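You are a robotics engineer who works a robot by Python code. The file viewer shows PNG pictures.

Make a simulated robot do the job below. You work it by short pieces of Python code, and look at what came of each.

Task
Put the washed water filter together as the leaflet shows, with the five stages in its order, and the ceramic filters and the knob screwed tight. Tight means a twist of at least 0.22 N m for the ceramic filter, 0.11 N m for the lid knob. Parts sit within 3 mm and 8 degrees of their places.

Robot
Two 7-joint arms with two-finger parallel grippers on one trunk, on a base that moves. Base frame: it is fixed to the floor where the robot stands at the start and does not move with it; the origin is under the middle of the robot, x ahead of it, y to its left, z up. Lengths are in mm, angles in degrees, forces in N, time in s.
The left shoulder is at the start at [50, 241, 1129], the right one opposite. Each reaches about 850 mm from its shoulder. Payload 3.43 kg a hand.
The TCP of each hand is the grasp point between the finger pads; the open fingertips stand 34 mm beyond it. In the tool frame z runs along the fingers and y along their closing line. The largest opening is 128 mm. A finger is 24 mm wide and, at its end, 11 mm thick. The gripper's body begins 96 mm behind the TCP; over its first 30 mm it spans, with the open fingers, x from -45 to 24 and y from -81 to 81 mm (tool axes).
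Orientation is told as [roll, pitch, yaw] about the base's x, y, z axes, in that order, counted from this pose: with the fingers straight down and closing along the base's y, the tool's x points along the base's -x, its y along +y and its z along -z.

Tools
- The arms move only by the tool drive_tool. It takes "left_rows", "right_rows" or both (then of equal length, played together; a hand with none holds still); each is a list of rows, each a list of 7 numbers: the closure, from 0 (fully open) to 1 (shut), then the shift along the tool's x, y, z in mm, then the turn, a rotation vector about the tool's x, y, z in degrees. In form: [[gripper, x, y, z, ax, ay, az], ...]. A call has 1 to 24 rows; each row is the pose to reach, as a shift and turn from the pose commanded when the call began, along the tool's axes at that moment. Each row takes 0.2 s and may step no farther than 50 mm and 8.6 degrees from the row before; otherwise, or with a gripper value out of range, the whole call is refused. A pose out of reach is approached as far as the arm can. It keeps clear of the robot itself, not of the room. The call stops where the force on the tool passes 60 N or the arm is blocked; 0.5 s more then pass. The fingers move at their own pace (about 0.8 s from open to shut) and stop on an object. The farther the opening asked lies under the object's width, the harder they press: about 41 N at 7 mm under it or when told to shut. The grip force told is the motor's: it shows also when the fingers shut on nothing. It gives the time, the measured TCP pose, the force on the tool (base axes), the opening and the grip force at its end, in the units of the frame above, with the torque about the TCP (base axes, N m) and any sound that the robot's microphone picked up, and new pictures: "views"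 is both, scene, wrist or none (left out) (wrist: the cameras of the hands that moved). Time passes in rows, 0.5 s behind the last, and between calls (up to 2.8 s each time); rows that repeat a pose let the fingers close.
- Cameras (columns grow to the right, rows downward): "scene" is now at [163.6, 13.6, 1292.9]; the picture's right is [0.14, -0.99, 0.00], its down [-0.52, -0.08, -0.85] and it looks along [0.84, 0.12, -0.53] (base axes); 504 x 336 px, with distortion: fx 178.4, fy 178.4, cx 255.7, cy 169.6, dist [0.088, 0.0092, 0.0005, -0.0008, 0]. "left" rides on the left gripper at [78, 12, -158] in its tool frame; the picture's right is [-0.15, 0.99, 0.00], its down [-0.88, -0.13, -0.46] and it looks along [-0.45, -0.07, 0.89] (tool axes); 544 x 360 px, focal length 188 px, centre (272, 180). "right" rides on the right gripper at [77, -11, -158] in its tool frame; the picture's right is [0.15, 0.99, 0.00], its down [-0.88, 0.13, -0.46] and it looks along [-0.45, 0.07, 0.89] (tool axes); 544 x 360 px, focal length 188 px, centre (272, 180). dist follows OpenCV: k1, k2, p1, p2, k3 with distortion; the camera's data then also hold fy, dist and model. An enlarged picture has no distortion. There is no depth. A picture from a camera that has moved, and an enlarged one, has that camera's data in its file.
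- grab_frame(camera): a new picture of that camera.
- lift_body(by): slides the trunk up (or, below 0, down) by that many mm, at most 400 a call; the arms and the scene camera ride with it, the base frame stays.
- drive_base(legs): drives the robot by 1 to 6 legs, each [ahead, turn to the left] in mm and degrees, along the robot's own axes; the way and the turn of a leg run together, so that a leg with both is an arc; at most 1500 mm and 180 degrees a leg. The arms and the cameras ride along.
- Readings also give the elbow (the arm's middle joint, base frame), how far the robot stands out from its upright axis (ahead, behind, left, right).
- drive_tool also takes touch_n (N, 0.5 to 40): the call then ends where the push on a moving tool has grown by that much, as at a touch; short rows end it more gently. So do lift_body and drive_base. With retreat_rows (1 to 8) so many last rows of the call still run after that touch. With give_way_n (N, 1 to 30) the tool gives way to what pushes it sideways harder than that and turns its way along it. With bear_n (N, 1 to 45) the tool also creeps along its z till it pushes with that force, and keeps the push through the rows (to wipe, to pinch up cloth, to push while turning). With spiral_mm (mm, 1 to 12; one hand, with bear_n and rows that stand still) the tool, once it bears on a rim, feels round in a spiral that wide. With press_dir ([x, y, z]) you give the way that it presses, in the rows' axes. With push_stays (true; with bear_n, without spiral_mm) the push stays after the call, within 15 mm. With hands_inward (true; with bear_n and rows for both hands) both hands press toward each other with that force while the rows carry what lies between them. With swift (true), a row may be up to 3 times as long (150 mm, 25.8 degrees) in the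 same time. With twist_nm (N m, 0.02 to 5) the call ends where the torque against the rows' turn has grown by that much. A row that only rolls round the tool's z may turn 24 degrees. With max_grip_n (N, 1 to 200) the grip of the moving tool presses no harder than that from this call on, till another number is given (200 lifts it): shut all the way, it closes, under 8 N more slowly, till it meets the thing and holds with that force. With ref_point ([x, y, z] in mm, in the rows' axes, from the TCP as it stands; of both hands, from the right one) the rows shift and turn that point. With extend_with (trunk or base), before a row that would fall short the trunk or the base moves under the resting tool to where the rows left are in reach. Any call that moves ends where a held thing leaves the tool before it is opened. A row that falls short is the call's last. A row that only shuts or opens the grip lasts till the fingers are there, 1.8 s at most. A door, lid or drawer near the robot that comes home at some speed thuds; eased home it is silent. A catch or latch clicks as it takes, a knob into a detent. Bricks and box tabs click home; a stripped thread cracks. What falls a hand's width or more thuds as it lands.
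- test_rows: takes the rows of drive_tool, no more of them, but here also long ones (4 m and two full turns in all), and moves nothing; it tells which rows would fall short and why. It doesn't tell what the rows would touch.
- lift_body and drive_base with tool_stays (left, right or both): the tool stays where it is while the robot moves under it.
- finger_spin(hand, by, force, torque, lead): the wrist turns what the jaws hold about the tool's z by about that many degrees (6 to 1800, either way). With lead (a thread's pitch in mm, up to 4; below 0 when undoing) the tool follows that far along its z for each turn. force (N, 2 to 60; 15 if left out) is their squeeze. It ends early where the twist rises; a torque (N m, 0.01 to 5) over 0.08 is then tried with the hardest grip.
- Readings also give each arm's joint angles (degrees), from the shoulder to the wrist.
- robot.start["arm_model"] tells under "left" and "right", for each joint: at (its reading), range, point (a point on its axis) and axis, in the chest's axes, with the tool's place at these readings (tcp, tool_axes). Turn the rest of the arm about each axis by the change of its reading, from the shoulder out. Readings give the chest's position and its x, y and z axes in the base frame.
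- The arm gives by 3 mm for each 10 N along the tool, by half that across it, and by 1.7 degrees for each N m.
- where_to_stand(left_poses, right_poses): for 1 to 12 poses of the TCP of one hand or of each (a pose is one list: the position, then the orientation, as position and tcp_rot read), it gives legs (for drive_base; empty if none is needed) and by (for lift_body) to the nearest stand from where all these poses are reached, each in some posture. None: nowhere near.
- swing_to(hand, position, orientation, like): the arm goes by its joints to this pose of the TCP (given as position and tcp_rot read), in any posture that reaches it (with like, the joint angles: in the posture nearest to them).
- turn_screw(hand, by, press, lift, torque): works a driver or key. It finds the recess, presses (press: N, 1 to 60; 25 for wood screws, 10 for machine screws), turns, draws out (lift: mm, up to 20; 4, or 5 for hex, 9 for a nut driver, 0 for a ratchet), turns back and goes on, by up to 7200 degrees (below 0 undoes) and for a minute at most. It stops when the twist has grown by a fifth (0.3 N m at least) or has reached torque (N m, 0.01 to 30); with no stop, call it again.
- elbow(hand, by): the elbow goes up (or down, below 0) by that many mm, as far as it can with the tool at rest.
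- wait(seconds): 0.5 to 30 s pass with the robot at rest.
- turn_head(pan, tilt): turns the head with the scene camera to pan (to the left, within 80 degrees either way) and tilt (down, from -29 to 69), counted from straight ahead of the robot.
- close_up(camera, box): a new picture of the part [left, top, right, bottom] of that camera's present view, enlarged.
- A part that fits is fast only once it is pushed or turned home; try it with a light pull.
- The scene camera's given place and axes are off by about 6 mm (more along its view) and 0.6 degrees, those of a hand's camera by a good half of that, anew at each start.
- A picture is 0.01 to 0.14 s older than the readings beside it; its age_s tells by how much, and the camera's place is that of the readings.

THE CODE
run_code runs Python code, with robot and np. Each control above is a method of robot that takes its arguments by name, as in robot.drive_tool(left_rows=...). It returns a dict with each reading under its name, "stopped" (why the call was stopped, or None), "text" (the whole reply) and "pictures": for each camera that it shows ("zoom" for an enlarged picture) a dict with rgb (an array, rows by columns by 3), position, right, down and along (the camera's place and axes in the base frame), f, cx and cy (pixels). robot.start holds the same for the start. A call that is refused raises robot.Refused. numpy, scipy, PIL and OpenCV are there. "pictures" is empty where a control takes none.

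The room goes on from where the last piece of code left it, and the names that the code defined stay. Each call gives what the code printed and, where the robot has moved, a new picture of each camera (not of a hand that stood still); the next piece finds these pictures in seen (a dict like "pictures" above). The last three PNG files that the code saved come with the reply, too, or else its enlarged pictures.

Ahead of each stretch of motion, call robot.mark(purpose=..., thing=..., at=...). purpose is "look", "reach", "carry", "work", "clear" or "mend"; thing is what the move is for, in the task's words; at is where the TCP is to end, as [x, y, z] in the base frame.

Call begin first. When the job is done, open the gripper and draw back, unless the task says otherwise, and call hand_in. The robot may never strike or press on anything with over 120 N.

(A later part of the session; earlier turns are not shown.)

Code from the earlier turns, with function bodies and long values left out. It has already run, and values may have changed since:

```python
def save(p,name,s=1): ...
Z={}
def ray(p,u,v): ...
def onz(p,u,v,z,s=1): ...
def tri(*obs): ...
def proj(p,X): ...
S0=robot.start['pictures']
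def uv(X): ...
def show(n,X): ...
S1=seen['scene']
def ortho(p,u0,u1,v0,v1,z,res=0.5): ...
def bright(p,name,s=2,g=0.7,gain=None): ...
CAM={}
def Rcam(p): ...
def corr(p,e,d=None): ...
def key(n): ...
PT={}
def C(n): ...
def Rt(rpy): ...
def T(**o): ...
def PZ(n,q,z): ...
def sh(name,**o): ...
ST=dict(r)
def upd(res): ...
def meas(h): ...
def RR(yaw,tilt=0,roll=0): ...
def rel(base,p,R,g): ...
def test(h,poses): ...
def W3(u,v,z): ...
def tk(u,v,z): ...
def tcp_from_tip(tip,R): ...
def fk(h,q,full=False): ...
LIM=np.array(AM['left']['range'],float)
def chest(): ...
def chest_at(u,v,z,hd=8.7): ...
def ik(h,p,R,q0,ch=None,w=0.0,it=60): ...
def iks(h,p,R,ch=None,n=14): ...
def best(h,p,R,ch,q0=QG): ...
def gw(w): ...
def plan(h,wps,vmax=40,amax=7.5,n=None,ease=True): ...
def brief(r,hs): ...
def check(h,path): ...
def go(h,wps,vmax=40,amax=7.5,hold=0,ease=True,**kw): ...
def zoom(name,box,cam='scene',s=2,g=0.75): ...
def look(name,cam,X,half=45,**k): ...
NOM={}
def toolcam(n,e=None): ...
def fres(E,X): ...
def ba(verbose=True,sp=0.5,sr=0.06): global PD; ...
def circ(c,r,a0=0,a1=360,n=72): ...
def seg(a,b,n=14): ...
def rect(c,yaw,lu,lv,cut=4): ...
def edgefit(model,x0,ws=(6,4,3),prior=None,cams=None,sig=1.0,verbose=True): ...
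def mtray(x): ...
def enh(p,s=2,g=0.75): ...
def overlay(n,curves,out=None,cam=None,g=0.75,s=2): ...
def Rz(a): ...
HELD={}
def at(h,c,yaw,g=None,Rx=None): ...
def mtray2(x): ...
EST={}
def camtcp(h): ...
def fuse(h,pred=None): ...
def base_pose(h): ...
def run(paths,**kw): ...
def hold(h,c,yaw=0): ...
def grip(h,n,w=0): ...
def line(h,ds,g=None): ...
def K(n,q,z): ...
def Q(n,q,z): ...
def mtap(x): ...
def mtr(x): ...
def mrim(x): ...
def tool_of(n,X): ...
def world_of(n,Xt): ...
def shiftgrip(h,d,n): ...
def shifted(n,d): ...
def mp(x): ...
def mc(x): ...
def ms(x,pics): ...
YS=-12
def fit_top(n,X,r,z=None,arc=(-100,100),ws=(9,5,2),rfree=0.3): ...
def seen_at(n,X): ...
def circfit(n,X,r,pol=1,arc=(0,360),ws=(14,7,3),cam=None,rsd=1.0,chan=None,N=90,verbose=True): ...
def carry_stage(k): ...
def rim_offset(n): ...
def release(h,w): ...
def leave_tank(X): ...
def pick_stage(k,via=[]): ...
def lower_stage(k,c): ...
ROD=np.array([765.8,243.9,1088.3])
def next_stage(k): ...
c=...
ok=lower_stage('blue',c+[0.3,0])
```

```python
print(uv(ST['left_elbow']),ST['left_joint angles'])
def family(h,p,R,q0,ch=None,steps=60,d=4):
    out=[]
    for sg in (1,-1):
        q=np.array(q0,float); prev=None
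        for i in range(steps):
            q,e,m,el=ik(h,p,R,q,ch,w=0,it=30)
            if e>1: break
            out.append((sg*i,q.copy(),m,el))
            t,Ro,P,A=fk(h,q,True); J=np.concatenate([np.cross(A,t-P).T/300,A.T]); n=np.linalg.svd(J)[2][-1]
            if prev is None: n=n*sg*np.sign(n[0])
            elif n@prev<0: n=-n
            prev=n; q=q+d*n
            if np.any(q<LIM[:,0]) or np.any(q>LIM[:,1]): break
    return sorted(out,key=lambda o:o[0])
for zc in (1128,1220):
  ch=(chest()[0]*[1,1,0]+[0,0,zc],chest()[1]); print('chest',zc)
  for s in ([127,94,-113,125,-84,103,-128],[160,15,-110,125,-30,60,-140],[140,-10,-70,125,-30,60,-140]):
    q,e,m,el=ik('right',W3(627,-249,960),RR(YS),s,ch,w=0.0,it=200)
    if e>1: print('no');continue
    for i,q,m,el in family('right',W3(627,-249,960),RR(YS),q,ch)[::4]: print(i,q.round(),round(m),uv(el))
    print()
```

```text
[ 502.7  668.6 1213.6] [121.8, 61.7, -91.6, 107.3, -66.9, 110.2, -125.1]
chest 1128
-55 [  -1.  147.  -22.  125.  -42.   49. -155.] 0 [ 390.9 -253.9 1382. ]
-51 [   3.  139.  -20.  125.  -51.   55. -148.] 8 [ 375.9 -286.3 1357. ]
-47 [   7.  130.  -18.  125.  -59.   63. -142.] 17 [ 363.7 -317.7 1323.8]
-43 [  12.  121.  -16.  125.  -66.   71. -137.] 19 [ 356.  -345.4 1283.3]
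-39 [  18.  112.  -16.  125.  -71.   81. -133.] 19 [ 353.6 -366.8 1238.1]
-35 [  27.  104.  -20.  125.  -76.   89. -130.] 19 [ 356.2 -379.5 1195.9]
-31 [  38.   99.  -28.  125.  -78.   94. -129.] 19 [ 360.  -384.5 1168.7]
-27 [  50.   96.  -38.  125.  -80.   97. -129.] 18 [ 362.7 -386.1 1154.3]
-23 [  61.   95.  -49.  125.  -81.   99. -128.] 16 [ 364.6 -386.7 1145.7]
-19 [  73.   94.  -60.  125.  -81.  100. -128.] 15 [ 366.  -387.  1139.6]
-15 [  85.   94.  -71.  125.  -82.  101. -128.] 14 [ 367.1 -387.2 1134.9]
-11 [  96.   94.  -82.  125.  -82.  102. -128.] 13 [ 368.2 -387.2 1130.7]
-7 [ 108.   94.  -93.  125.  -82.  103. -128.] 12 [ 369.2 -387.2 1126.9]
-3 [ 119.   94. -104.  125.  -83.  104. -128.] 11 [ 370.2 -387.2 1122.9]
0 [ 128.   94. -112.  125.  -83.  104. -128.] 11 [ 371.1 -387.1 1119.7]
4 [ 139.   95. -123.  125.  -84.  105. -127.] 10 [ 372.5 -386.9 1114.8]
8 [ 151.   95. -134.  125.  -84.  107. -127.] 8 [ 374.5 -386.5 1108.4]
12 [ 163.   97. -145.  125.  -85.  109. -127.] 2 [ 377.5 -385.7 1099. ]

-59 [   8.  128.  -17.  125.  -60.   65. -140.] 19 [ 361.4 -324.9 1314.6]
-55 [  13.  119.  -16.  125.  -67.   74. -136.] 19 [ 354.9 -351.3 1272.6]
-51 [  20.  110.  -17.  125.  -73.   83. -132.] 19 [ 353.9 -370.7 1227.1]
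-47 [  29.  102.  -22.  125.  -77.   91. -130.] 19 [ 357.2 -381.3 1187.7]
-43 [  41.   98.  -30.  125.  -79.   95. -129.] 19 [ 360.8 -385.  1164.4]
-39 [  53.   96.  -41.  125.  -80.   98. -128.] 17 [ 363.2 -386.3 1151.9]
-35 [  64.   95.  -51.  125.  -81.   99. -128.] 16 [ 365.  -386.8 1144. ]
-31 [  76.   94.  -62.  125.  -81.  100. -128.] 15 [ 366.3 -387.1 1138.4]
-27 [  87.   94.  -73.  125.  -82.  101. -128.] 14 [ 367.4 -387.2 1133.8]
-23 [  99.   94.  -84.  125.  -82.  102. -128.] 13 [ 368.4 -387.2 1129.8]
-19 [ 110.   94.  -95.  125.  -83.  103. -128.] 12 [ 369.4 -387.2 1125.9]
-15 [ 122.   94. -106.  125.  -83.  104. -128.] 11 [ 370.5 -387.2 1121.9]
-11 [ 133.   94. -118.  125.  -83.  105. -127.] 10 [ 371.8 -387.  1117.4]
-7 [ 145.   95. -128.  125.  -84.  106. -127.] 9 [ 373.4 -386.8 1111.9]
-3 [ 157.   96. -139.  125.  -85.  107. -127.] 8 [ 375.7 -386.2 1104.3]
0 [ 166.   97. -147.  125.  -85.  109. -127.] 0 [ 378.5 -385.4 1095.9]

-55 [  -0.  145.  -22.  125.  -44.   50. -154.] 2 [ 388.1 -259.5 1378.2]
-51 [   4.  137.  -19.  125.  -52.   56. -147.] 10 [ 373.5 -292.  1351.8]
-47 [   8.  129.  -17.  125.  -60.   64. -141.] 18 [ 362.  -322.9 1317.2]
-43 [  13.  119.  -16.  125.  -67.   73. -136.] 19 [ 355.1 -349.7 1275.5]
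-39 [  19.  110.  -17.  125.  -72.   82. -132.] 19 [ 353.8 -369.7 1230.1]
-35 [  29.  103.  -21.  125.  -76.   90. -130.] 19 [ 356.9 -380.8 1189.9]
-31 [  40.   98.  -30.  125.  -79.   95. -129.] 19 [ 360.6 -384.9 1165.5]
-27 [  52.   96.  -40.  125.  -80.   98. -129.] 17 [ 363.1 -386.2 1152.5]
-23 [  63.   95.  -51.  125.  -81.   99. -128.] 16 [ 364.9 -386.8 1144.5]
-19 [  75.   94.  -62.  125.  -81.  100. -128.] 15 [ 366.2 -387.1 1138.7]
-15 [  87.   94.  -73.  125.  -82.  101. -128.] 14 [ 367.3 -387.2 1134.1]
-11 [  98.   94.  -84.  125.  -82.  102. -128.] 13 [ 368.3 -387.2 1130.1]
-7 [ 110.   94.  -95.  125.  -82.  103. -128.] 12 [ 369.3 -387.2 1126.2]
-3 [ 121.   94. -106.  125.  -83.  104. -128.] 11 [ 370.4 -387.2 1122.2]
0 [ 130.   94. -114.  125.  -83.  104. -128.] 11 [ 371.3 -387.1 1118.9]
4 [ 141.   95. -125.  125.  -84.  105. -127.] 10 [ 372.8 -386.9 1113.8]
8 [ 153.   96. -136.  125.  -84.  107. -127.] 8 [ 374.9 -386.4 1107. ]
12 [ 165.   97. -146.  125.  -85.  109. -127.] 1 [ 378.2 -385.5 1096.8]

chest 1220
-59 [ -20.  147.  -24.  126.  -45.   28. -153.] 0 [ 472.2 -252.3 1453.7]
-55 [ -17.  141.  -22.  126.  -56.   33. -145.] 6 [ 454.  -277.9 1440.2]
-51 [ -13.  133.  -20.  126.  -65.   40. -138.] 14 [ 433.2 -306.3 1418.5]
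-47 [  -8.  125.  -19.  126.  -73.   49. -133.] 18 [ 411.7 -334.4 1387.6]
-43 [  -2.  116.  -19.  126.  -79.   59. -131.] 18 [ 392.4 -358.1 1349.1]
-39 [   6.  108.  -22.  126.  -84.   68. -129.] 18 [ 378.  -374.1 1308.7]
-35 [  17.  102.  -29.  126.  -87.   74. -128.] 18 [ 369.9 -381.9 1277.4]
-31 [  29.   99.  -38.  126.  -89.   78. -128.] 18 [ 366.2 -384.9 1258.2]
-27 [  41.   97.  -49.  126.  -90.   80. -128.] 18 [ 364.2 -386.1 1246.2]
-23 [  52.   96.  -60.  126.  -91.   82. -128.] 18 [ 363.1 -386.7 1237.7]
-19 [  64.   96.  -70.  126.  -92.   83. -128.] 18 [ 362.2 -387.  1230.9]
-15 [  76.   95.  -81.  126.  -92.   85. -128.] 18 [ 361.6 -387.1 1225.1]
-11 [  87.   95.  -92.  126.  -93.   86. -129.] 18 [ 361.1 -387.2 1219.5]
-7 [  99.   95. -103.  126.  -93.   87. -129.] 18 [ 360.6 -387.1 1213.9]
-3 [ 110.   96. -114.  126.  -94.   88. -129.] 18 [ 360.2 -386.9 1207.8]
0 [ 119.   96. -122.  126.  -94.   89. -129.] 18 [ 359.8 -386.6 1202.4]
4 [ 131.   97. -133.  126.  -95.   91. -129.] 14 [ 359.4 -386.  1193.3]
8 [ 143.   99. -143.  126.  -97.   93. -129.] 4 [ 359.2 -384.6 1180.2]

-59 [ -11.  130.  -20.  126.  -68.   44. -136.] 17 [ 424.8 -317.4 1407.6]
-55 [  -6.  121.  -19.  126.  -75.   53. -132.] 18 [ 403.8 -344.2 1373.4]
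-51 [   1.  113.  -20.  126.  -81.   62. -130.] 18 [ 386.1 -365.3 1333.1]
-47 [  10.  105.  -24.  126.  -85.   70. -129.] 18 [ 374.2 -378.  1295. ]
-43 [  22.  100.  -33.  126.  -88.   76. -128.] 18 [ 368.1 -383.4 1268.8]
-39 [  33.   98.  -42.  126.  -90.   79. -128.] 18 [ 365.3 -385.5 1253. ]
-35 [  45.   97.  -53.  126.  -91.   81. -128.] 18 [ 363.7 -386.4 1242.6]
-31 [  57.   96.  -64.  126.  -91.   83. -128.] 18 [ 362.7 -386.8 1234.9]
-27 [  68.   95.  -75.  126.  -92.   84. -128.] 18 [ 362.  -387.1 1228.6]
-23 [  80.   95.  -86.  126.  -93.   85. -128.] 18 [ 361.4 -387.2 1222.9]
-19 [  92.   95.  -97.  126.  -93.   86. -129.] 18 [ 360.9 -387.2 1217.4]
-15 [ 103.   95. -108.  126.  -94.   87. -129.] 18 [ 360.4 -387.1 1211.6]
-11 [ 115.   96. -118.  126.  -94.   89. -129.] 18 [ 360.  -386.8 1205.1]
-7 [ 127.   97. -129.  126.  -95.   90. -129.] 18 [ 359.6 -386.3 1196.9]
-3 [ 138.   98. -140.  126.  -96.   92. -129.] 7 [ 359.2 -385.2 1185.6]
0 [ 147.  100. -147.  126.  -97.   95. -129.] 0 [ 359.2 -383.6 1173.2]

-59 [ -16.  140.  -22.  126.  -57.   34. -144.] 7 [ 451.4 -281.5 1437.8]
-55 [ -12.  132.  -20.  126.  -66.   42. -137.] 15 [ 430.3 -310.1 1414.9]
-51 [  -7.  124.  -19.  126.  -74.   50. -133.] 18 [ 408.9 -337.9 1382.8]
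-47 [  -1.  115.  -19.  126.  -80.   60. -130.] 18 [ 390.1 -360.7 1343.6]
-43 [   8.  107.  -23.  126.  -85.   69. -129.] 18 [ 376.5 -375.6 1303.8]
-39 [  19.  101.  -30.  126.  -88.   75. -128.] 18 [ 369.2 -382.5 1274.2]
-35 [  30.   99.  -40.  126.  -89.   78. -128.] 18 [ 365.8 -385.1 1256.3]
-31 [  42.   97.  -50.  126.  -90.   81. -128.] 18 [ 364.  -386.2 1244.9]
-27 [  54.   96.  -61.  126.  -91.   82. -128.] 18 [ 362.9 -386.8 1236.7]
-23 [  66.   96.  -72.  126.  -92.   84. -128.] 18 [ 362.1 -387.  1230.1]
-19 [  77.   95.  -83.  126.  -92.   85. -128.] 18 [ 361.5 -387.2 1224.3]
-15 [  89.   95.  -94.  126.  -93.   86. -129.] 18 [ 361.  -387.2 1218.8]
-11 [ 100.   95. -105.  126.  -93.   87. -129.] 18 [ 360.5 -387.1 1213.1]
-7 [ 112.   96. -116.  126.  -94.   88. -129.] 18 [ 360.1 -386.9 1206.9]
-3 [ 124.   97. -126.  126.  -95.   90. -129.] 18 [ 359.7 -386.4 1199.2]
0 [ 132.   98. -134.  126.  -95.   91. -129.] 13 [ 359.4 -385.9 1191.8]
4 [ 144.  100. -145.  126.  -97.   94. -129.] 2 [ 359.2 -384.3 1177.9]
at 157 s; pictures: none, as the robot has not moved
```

```python
def cam_at(h,p,R):
    n=NOM[h]; return dict(position=p+R@n['position'],right=R@n['right'],down=R@n['down'],along=R@n['along'],f=188,cx=272,cy=180)
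print('leaflet corners',uv(PZ('w5',(446,218),902)),uv(T(S0=(445,175),S1=(521,36))[0]),uv(T(S0=(262,170),S1=(309,29))[0]))
print('box',uv(PZ('w5',(770,192),902)),uv(PZ('w5',(735,32),970)))
tp=[W3(1080,150,905),W3(1170,150,905),W3(1080,450,905),W3(1180,700,905),W3(1100,300,1000)]
res=[]
for u_ in (930,970,1010):
 for v_ in (-60,0):
  for z_ in (1060,1120):
   for roll in (25,40,55):
    for tilt in (10,25):
     for yaw in (-10,10):
      R=Rt([roll,-tilt,yaw]); p=W3(u_,v_,z_); q,e,m,el=ik('right',p,R,ST['right_joint angles'],w=0.2,it=80)
      if e>1 or m<4: continue
      cm=cam_at('right',p,R); px=proj(cm,tp); vis=((px[:,0]>5)&(px[:,0]<540)&(px[:,1]>5)&(px[:,1]<205+np.clip(px[:,0]-100,0,400)*0.1)).sum()
      res.append((vis,round(uv(cm['position'])[0]),u_,v_,z_,roll,tilt,yaw,round(m),uv(cm['position']),uv(el),px.round().tolist()))
for x in sorted(res,key=lambda x:(-x[0],-x[1]))[:8]: print(x)
```

```text
leaflet corners [1001.7  149.1  902. ] [1145.6  150.3 1164.3] [1094.5  548.7 1171.3]
box [1033.6  -93.2  902. ] [1159.1  -83.7  970. ]
(np.int64(5), 890, 1010, -60, 1060, 25, 10, -10, 20, array([ 890.2, -101.8, 1183.5]), array([ 654.3, -174.9, 1195. ]), [[339.0, 124.0], [333.0, 159.0], [443.0, 94.0], [482.0, 111.0], [433.0, 135.0]])
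(np.int64(5), 890, 1010, 0, 1060, 25, 10, -10, 26, array([ 890.2,  -41.8, 1183.5]), array([ 660.6, -152.7, 1196.7]), [[314.0, 132.0], [310.0, 167.0], [425.0, 99.0], [469.0, 115.0], [410.0, 143.0]])
(np.int64(5), 890, 1010, 0, 1120, 25, 10, -10, 11, array([ 890.2,  -41.8, 1243.5]), array([ 660.3,  -93.2, 1230.1]), [[299.0, 119.0], [298.0, 153.0], [403.0, 91.0], [449.0, 108.0], [384.0, 129.0]])
(np.int64(5), 884, 1010, -60, 1060, 40, 10, -10, 16, array([ 883.8, -134.8, 1159.2]), array([ 642.2, -216.7, 1164.2]), [[306.0, 117.0], [301.0, 151.0], [383.0, 86.0], [408.0, 99.0], [382.0, 123.0]])
(np.int64(5), 884, 1010, -60, 1120, 40, 10, -10, 14, array([ 883.8, -134.8, 1219.2]), array([ 647.9, -187.5, 1202.3]), [[288.0, 107.0], [285.0, 140.0], [365.0, 80.0], [393.0, 94.0], [359.0, 113.0]])
(np.int64(5), 884, 1010, 0, 1060, 40, 10, -10, 24, array([ 883.8,  -74.8, 1159.2]), array([ 649.4, -201.8, 1163.9]), [[284.0, 126.0], [282.0, 160.0], [371.0, 91.0], [400.0, 104.0], [366.0, 131.0]])
(np.int64(5), 884, 1010, 0, 1120, 40, 10, -10, 22, array([ 883.8,  -74.8, 1219.2]), array([ 652. , -178.1, 1199.9]), [[267.0, 114.0], [267.0, 148.0], [352.0, 84.0], [385.0, 98.0], [344.0, 120.0]])
(np.int64(5), 883, 1010, 0, 1060, 25, 25, 10, 8, array([ 883.2,  -81.2, 1153.2]), array([ 649.4, -198.5, 1173.5]), [[301.0, 134.0], [284.0, 164.0], [390.0, 140.0], [408.0, 163.0], [370.0, 174.0]])
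at 157 s; pictures: none, as the robot has not moved
```

```python
robot.mark(purpose="clear",thing="blue stage",at=[766,244,1150])
release('right',66); t,R=EST['right']
r=go('right',[(t*[1,1,0]+[0,0,1145],R,gw(68)),(W3(755,20,1155),R,gw(70))],vmax=40)
robot.mark(purpose="reach",thing="black stage",at=[656,-157,953])
r=upd(robot.drive_base(legs=[[-80,-26],[-80,26],[148,0]])); b=r['robot x, y, heading']; print(b,uv([b[0],b[1],0]),r['stopped']); EST.clear(); fuse('left'); fuse('right')
q,e,m,el=ik('right',W3(627,-249,953),RR(YS),[127,94,-113,125,-84,103,-128],w=0.0); print(q.round(),e,m,uv(el))
```

```text
right pos [746.5, 128.4, 1156.1] uv [ 757.2   20.6 1156.1] rot [0.3, -0.2, -11.9] F [-0.4, -0.6, 0.4] T [-0.01, 0.02, -0.01] w 70.2 gf 0.0 q [ 132.   29. -101.   84.  -55.  103. -104.]
t 159.6 stopped: None ["right joints allow a turn about the tool's z of: [300.0, -70.0]", 'stops so far: 1']
right est [ 745.   127.6 1155.8] uv [ 755.6   20.  1155.8] read-est [1.5 0.8 0.3] cam-est [-0.3 -0.6  0.9]
[275.4, 241.4, 8.8] [307.  199.7   0. ] None
left est [ 610.3  603.2 1089.2] uv [ 690.1  510.  1089.2] read-est [-1.2 -0.1 -0.7] cam-est [0.9 0.1 0.5]
right est [ 735.1  167.4 1154.6] uv [ 751.5   60.9 1154.6] read-est [-0.1 -0.  -0.1] cam-est [0.1 0.  0.1]
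[ 128.   97. -112.  119.  -86.  105. -135.] 6.998281738170189e-06 9.713522489751739 [ 355.7 -350.6 1108.6]
at 164 s; pictures: scene, right, left
```

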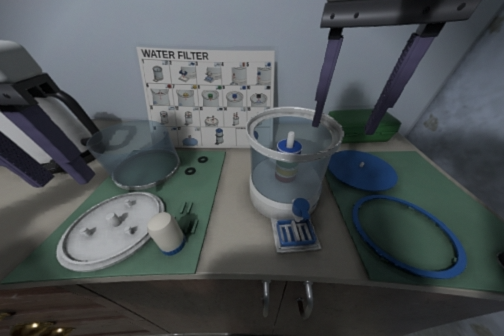

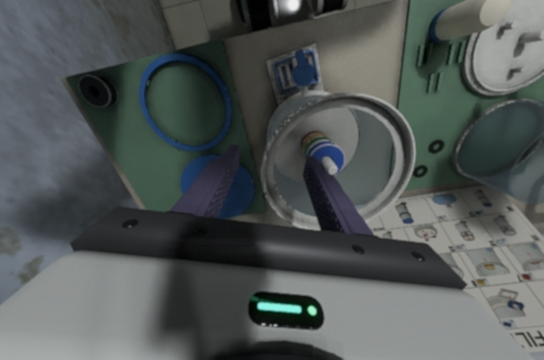

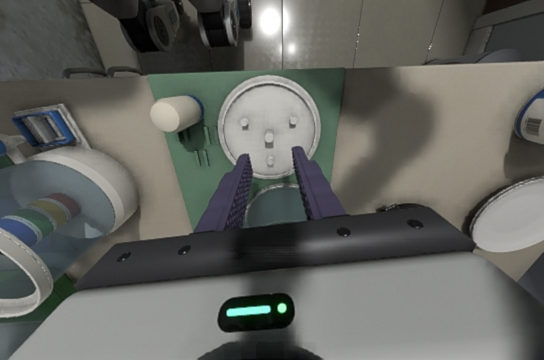

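```python
t,R=EST['right']; X=PT['black']; d=(X-t)*[1,1,0]; b=t*[1,1,0]
via=[(b+d*0.28+[0,0,1150],RR(YS),gw(70)),(b+d*0.75+[0,0,1065],RR(YS),gw(70))]
c=None
if pick_stage('black',via):
    print('elbow',uv(ST['right_elbow']),ST['stands out'])
    if carry_stage('black'):
        look('h_black','right',ROD,half=110); Xr,Xs=rim_offset('h_black'); c=(Xr-Xs)[:2]+[-0.4,0]; print('correction',c)
```

```text
over rim 18.1
every row is in reach
right pos [656.7, -157.6, 990.1] uv [ 627.5 -249.7  990.1] rot [0.3, -0.2, -11.9] F [-0.3, -0.2, 0.4] T [-0.02, -0.02, -0.04] w 70.2 gf 0.1 q [ 126.   95. -104.  118.  -82.  110. -135.]
t 166.7 stopped: None ["right joints allow a turn about the tool's z of: [300.0, -30.0]", 'stops so far: 1']
right est [ 655.9 -158.2  991. ] uv [ 626.6 -250.2  991. ] read-est [ 0.8  0.6 -0.9] cam-est [-0.8 -1.7  0.1]
s_black circle [ 656.39 -159.2    25.68] med 0.0 used 90
stage at [ 657.12 -157.35  931.73] expected [ 656.02 -157.29  931.8 ]
right pos [657.1, -157.4, 953.6] uv [ 627.9 -249.5  953.6] rot [0.2, -0.1, -11.9] F [-0.2, -0.2, 0.3] T [0.04, 0.0, 0.02] w 64.1 gf 0.0 q [ 125.   97. -109.  119.  -86.  105. -136.]
t 167.9 stopped: None ["right joints allow a turn about the tool's z of: [300.0, -30.0]", 'stops so far: 1']
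right est [ 657.2 -157.5  953.2] uv [ 628.  -249.6  953.2] read-est [-0.1  0.1  0.4] cam-est [ 0.2 -0.2 -0.5]
right pos [657.1, -157.4, 953.6] uv [ 627.9 -249.5  953.6] rot [0.3, -0.1, -11.9] F [0.8, -0.2, -0.3] T [0.0, -0.02, 0.01] w 50.3 gf 23.7 q [ 125.   97. -109.  119.  -86.  105. -136.]
t 169.0 stopped: None ["right joints allow a turn about the tool's z of: [300.0, -30.0]", 'stops so far: 1']
g_black circle [ 656.99 -157.83   25.67] med 0.01 used 90
bottom centre in tool [ 0.49 -0.32 45.8 ]
elbow [ 355.6 -352.9 1112.7] [434.0, 280.0, 567.0, 611.0]
over rim 14.5
every row is in reach
right pos [766.2, 246.5, 1138.8] uv [ 793.5  134.7 1138.8] rot [0.2, -0.1, -11.9] F [-1.1, 0.2, -0.2] T [0.0, 0.0, 0.01] w 50.3 gf 23.9 q [ 128.   14. -104.   68.  -55.  100. -106.]
t 172.6 stopped: None ["right joints allow a turn about the tool's z of: [300.0, -70.0]", 'stops so far: 1']
right est [ 765.9  244.7 1138.8] uv [ 793.   133.  1138.8] read-est [ 0.3  1.8 -0. ] cam-est [-0.6 -0.5 -0.3]
h_black circle [764.11 242.58  93.15] med 0.07 used 58
correction [-1.07 -1.39]
at 173 s; pictures: scene, right, s_black.png, g_black.png, h_black.png
```

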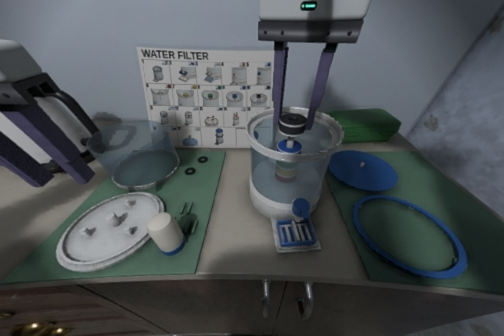

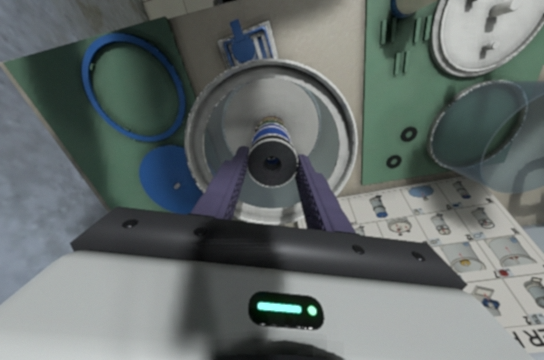

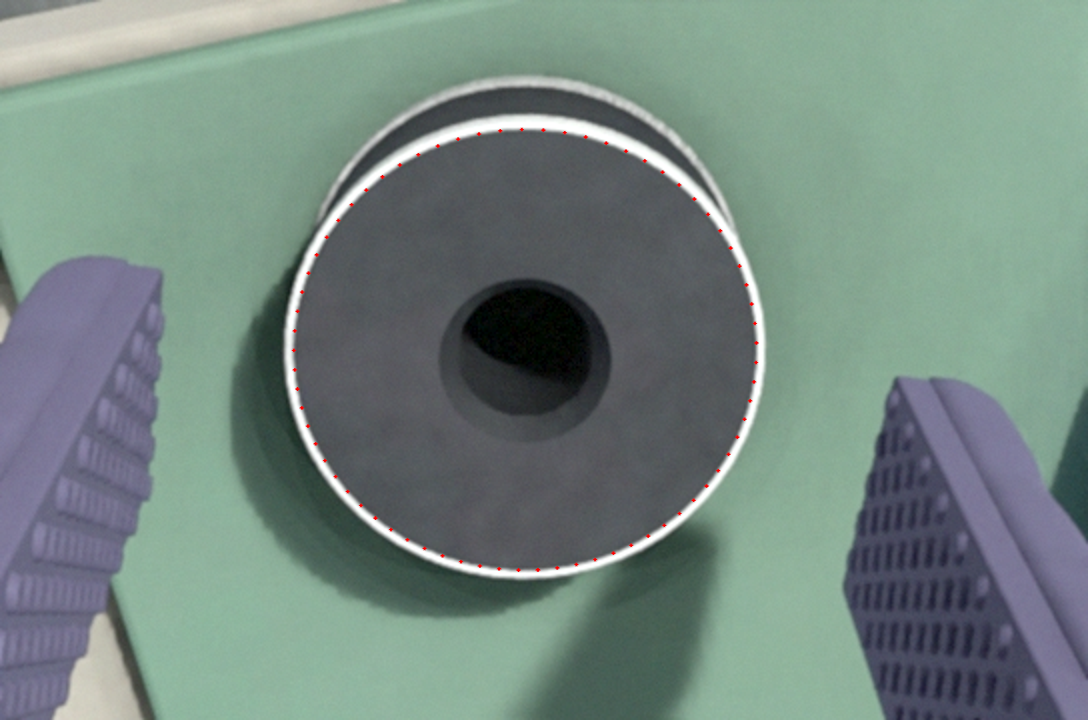

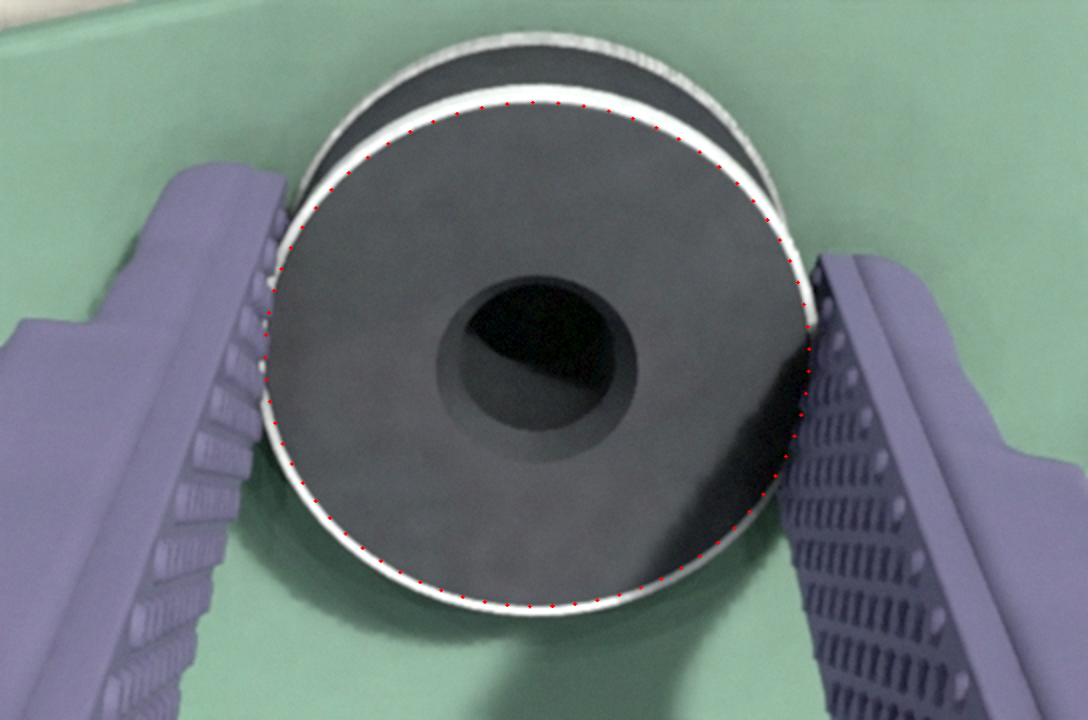

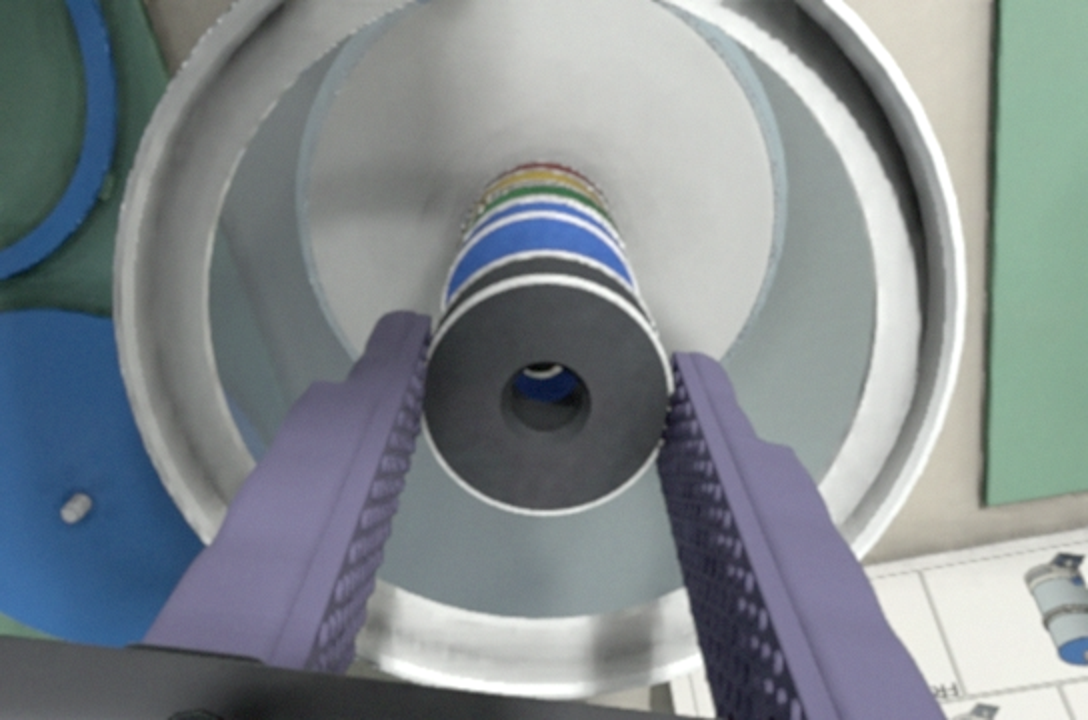

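```python
FLOOR=963.3-4*0.95
ok=lower_stage('black',c+[0.3,0.2]); print(ok)
zoom('y1',[170,30,390,230],'right'); look('y2','scene',[766,244,1095],half=52)
# ring on the mat
def mr(x): return [('n4',circ(x[:3],x[3],-110,110)),('n4',circ(x[:3],x[4],60,110)),('k2',circ(x[:3],x[3],-80,40)),('k2',circ(x[:3],x[4],150,230)),('w2',circ(x[:3],x[3],-130,-30)),('q1',circ(x[:3],x[4],140,240)),('q1',circ([x[0],x[1],x[5]],x[3],140,240)),('k2',circ([x[0],x[1],x[5]],x[3],130,190))]
xr=edgefit(mr,[*W3(685,-101,917),89,78,913],ws=(12,6,3,2)); print(uv(xr[:3]))
overlay('q1',[circ(xr[:3],xr[3],n=120),circ(xr[:3],xr[4],n=120),circ([*xr[:2],xr[5]],xr[3],n=120)],'o1.png')
```

```text
right pos [767.2, 244.7, 1103.8] uv [ 794.3  132.8 1103.8] rot [0.3, -0.1, -11.8] F [0.1, 0.6, -1.0] T [0.04, 0.01, -0.02] w 50.3 gf 24.1 q [ 125.   16. -105.   74.  -57.   96. -104.]
t 173.9 stopped: None ["right joints allow a turn about the tool's z of: [290.0, -70.0]", 'stops so far: 1']
right est [ 766.   243.6 1103.9] uv [ 792.9  131.8 1103.9] read-est [ 1.2  1.1 -0.1] cam-est [ 0.1 -0.8  0.3]
right off by [-0.5  0.6  2.6]
right pos [765.5, 244.2, 1099.5] uv [ 792.5  132.5 1099.5] rot [0.3, -0.1, -11.8] F [-0.2, 2.9, 0.2] T [0.02, 0.02, 0.0] w 50.3 gf 24.0 q [ 125.   17. -105.   75.  -57.   95. -104.]
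t 175.3 stopped: stopped in row 4 (right hand): the force on the tool changed by as much as was asked; the commanded pose now lies on the row's line, as far along as the tool got ["right joints allow a turn about the tool's z of: [290.0, -70.0]", 'stops so far: 1', "stopped in row 4 (right hand): the force on the tool changed by as much as was asked; the commanded pose now lies on the row's line, as far along as the tool got"]
right est [ 765.4  243.1 1100.2] uv [ 792.2  131.5 1100.2] read-est [ 0.1  1.1 -0.7] cam-est [-0.1 -0.8  0.5]
bottom at 1054.4 expected 1055.5
True
fit [693.57  -0.93 919.94  88.06  78.56 911.69] med res 0.24
[686.3 -99.8 919.9]
at 175 s; pictures: scene, right, y1.png, y2.png, o1.png
```

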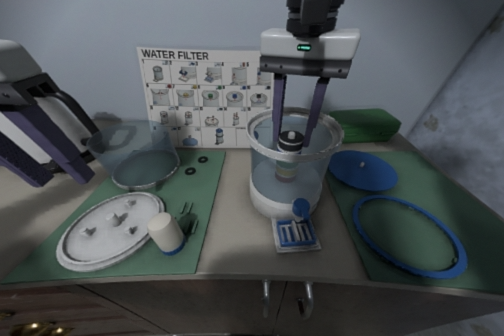

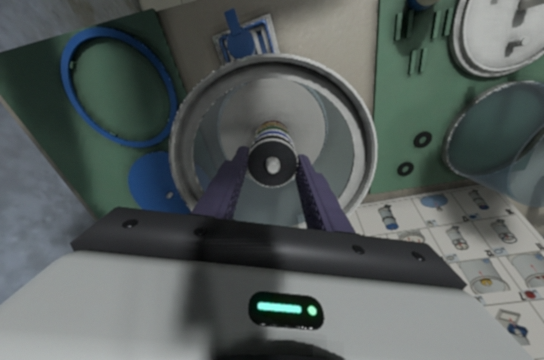

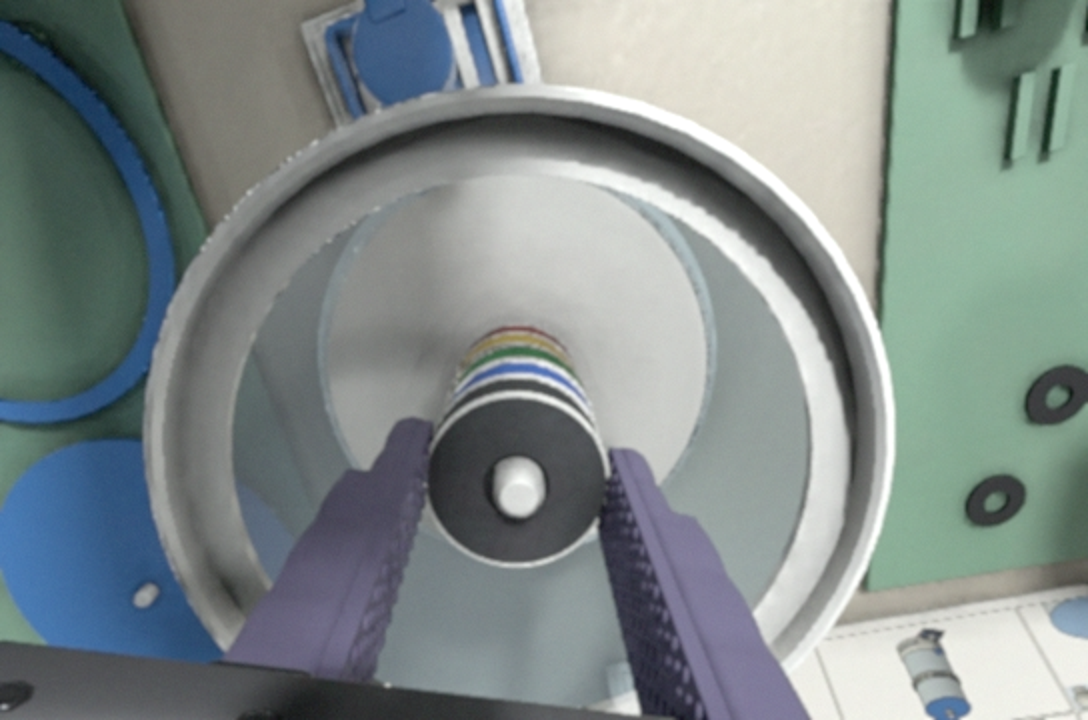

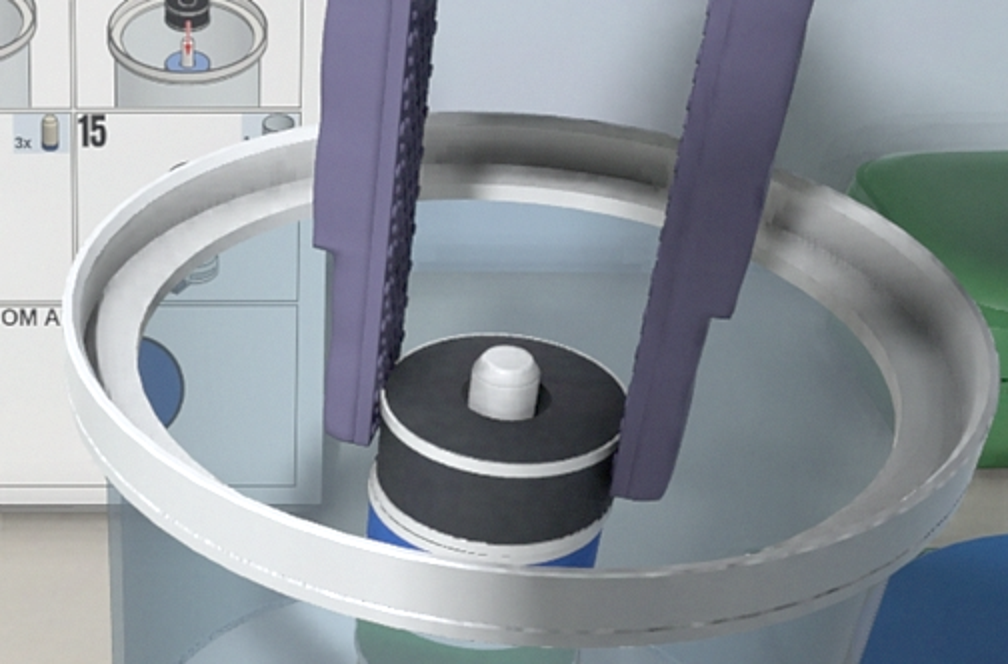

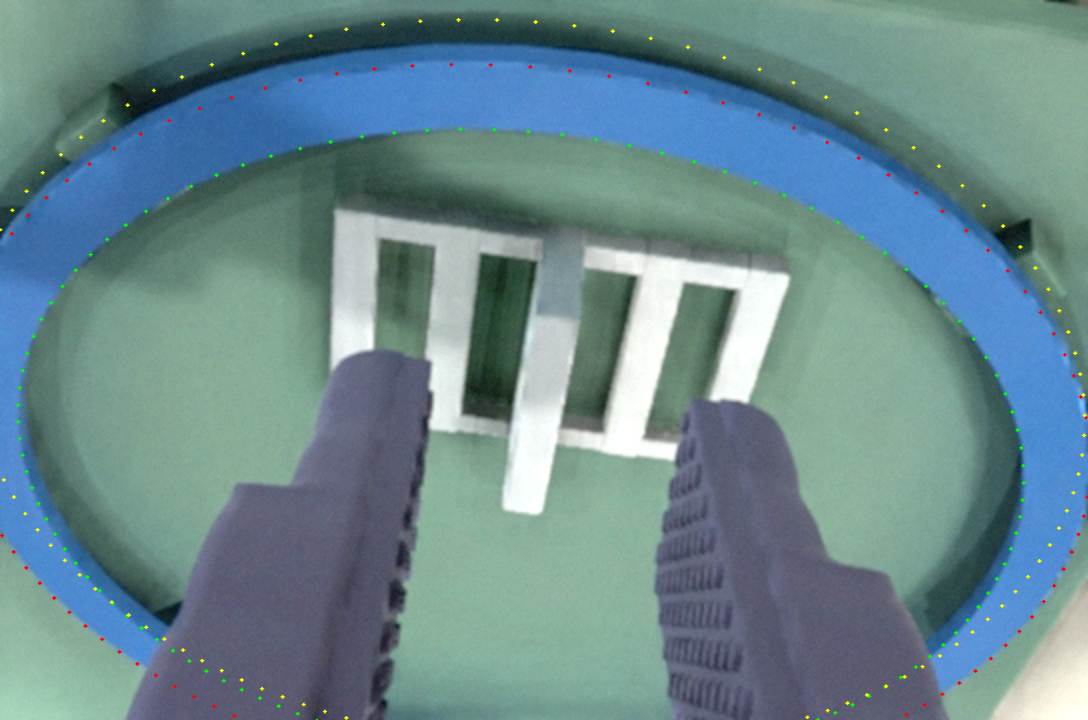

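```python
Xr,rr=circfit('y1',[ROD[0],ROD[1],1101.4],93.4,pol=-1,arc=(40,130),rsd=0.1,ws=(8,4,2))
def ml(x): return [('y2',circ([x[0],x[1],x[2]],x[3],-30,100)),('y1',circ([x[0],x[1],x[2]],x[3],130,250)),('y1',circ([x[0],x[1],x[2]],x[3],40,130)),('y1',circ([x[0],x[1],x[2]],x[3],-110,-60))]
xl=edgefit(lambda x:[('y1',circ([x[0],x[1],x[2]],x[3],110,270)),('y2',circ([x[0],x[1],x[2]],x[3],90,130)),('y2',circ([x[0],x[1],x[2]],x[3],-100,-75))],[*Xr[:2],1089,77.7],ws=(5,3,2))
c0=np.array([765.3,243.4])
cs=[circ([*c0,1101.4],93.4,n=100),circ([*c0,1101.4],91,n=100),circ([*c0,1089],89,n=100),circ([*c0,1089],77.7,n=100),circ([*c0,1085],77.7,n=100)]
overlay('y2',cs,'o1.png'); overlay('y1',cs,'o2.png')
zoom('y3',[243,105,275,150],'scene')
```

```text
y1 circle [765.09 242.79  93.4 ] med 0.01 used 72
fit [ 763.13  243.44 1089.46   76.35] med res 0.64
at 175 s; pictures: o1.png, o2.png, y3.png
```

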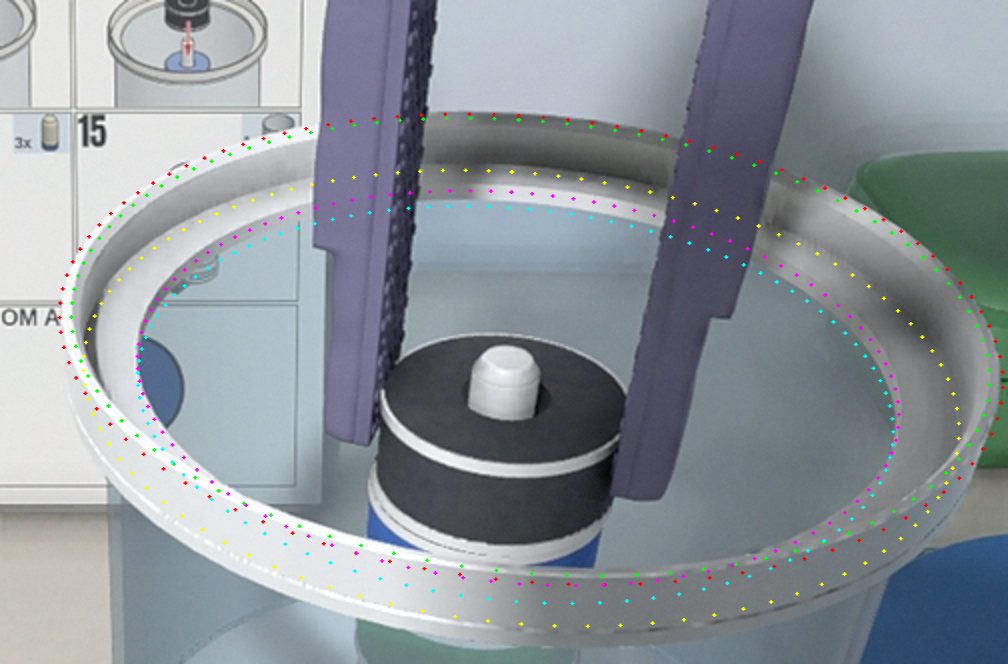

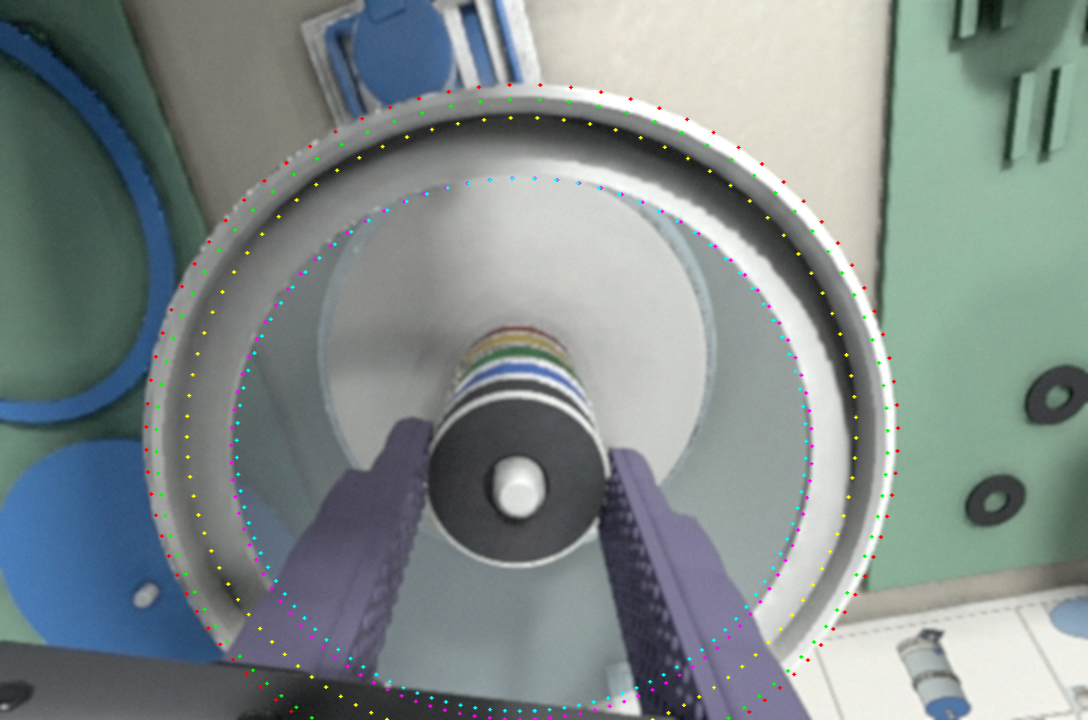

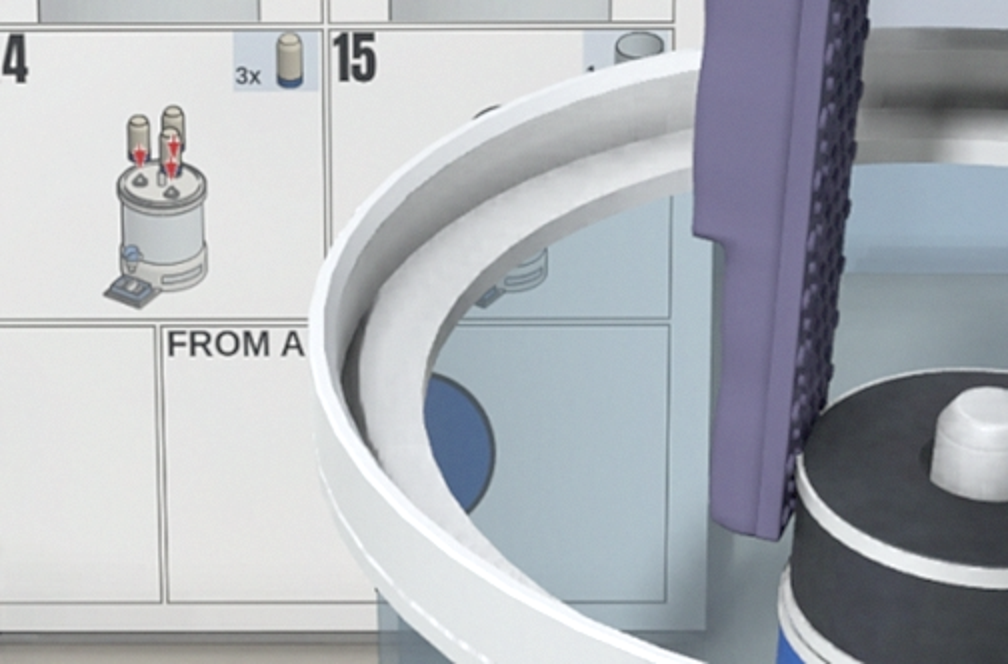

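```python
robot.mark(purpose="clear",thing="black stage",at=[766,244,1150])
release('right',66); t,R=EST['right']
RC=np.array([693.6,-0.9,920.0]); YR=0; tg=np.array([RC[0],RC[1]-83.5,949.4])
robot.mark(purpose="reach",thing="blue sealing ring",at=tg.tolist())
d=(tg-t)*[1,1,0]; b=t*[1,1,0]
path=plan('right',[(b+d*0.05+[0,0,1146],R,gw(66)),(b+d*0.45+[0,0,1148],RR(-6),gw(45)),(b+d*0.88+[0,0,1065],RR(YR),gw(26)),(tg+[0,0,32],RR(YR),gw(26))],vmax=45)
cl=min([p[2]-34.4-1101.4 for p,R,g in path if 25<np.linalg.norm((p-ROD)[:2])<93.4+45]+[99]); print(cl)
if cl>5 and check('right',path):
    r=run({'right':path}); zoom('z1',[180,10,544,250],'right')
    blue=lambda a: 2*a[...,2]-a[...,0]-a[...,1]
    Xo,ro=circfit('z1',RC,88.4,pol=-1,chan=blue,arc=(-60,150),ws=(8,4,2)); Xi,ri=circfit('z1',RC,78.3,pol=1,chan=blue,arc=(140,280),ws=(8,4,2))
    overlay('z1',[circ(Xo,ro),circ(Xi,ri)])
```

```text
10.660196446552618
every row is in reach
right pos [693.4, -83.1, 982.0] uv [ 674.5 -181.1  982. ] rot [0.1, -0.1, 0.1] F [-0.5, 0.7, 0.9] T [-0.02, 0.01, 0.04] w 26.0 gf 0.1 q [ 124.   81. -109.  117.  -79.  101. -135.]
t 179.5 stopped: None ["right joints allow a turn about the tool's z of: [300.0, -30.0]", 'stops so far: 1']
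right est [693.7 -84.3 981.5] uv [ 674.6 -182.3  981.5] read-est [-0.3  1.2  0.5] cam-est [ 0.3 -0.7 -0.3]
z1 circle [694.81  -2.98  88.56] med 0.25 used 75
z1 circle [694.55  -2.86  77.32] med 0.23 used 90
at 180 s; pictures: scene, right, z1.png
```

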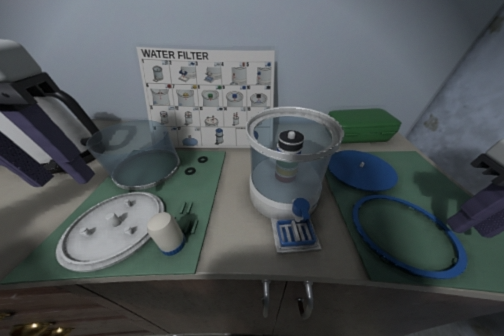

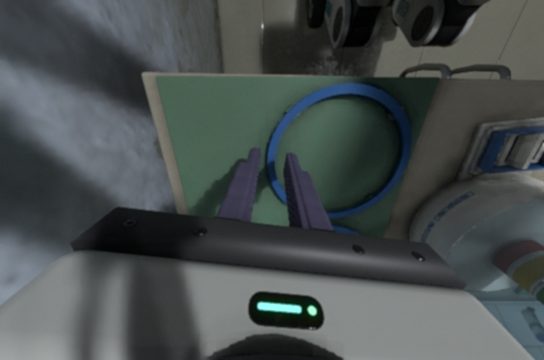

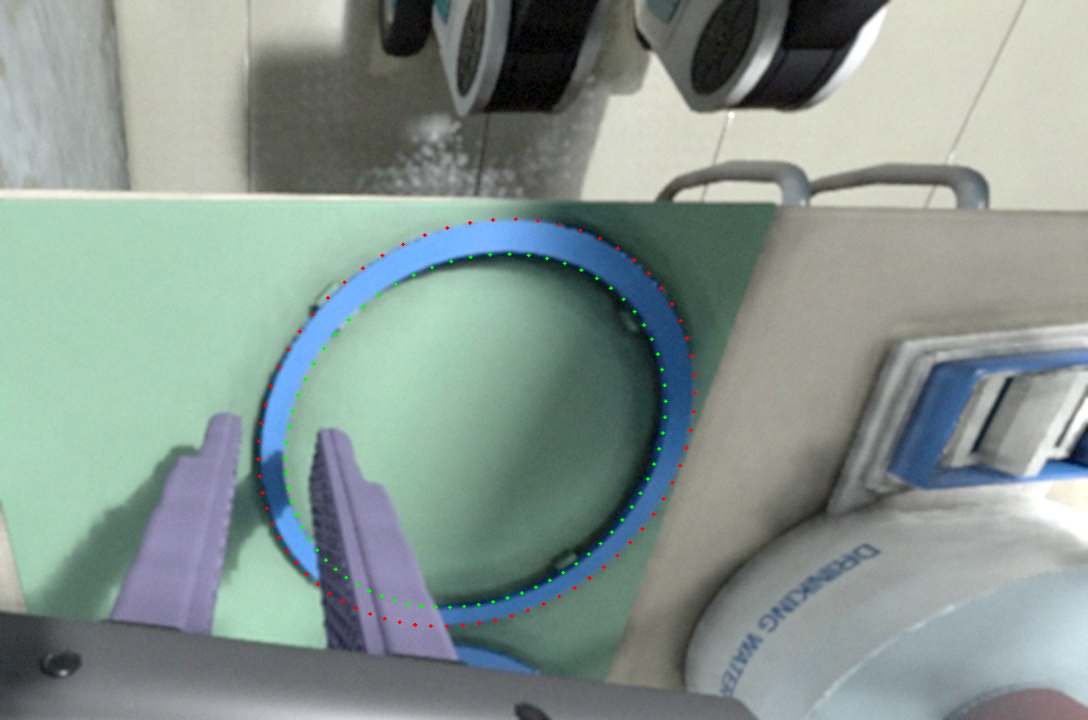

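```python
Xw=seen_at('z1',(Xo+Xi)/2); print(Xw)
tg=np.array([Xw[0],Xw[1]-83.2,949.3])
r=go('right',[(tg,RR(YR),gw(22))],vmax=18)
look('z2','right',[tg[0],tg[1],918],half=40)
r=grip('right',45)
if 6<r['right_gripper_width']<13:
    t,R=EST['right']; hold('right',[Xw[0],t[1]+83.0,916],0)
    TK=np.array([765.3,243.5,1090.5])
    wp=[at('right',[Xw[0],t[1]+83,960],0),at('right',[700,5,1075],0),at('right',[718,60,1128],0),at('right',[760,225,1130],0),at('right',TK+[0,0,30],0)]
    robot.mark(purpose="carry",thing="blue sealing ring",at=at('right',TK+[0,0,12],0)[0].tolist())
    path=plan('right',wp,vmax=32)
    cen=[p+R@HELD['right'][0] for p,R,g in path]; print('clear',min(c[2]-1101.4 for c in cen if np.linalg.norm((c-TK)[:2])<200))
    if check('right',path):
        r=run({'right':path}); zoom('z3',[200,20,520,240],'right'); look('z4','scene',TK+[0,-5,20],half=62)
```

```text
[694.36  -2.1  920.42]
right pos [693.1, -84.0, 949.8] uv [ 674.  -182.   949.8] rot [0.0, -0.1, 0.1] F [0.1, 0.3, 0.3] T [-0.01, 0.03, 0.01] w 22.8 gf 0.1 q [ 120.   82. -111.  118.  -82.   96. -135.]
t 180.7 stopped: None ["right joints allow a turn about the tool's z of: [300.0, -30.0]", 'stops so far: 1']
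right est [693.4 -85.  949.9] uv [ 674.2 -183.   949.9] read-est [-0.3  1.  -0.1] cam-est [-0.9 -0.4  0.9]
right pos [693.5, -86.0, 951.7] uv [ 674.1 -184.   951.7] rot [0.0, -0.1, 0.1] F [0.4, -0.7, 0.6] T [-0.03, 0.01, -0.02] w 8.3 gf 40.9 q [ 120.   82. -111.  118.  -82.   96. -135.]
t 181.5 stopped: None ["right joints allow a turn about the tool's z of: [300.0, -30.0]", 'stops so far: 1']
held at [-0.9 83.  33.9]
clear 19.09999999999991
every row is in reach
right off by [ -68.2 -242.4 -111.9]
right pos [696.2, -81.9, 1042.5] uv [ 677.4 -180.4 1042.5] rot [0.1, -0.3, 0.1] F [-0.4, 0.4, -0.2] T [-0.02, 0.02, 0.04] w 0.1 gf 31.7 q [ 129.   77. -105.  112.  -73.  108. -135.]
t 183.2 stopped: stopped in row 7 (right hand): the held thing left the tool; the commanded pose is now the measured one ["right joints allow a turn about the tool's z of: [310.0, -30.0]", 'stops so far: 1', 'stopped in row 7 (right hand): the held thing left the tool; the commanded pose is now the measured one']
right est [ 696.   -83.3 1043.1] uv [ 677.  -181.7 1043.1] read-est [ 0.2  1.4 -0.6] cam-est [-0.1 -1.1  0.5]
at 183 s; pictures: scene, right, z2.png, z3.png, z4.png
```

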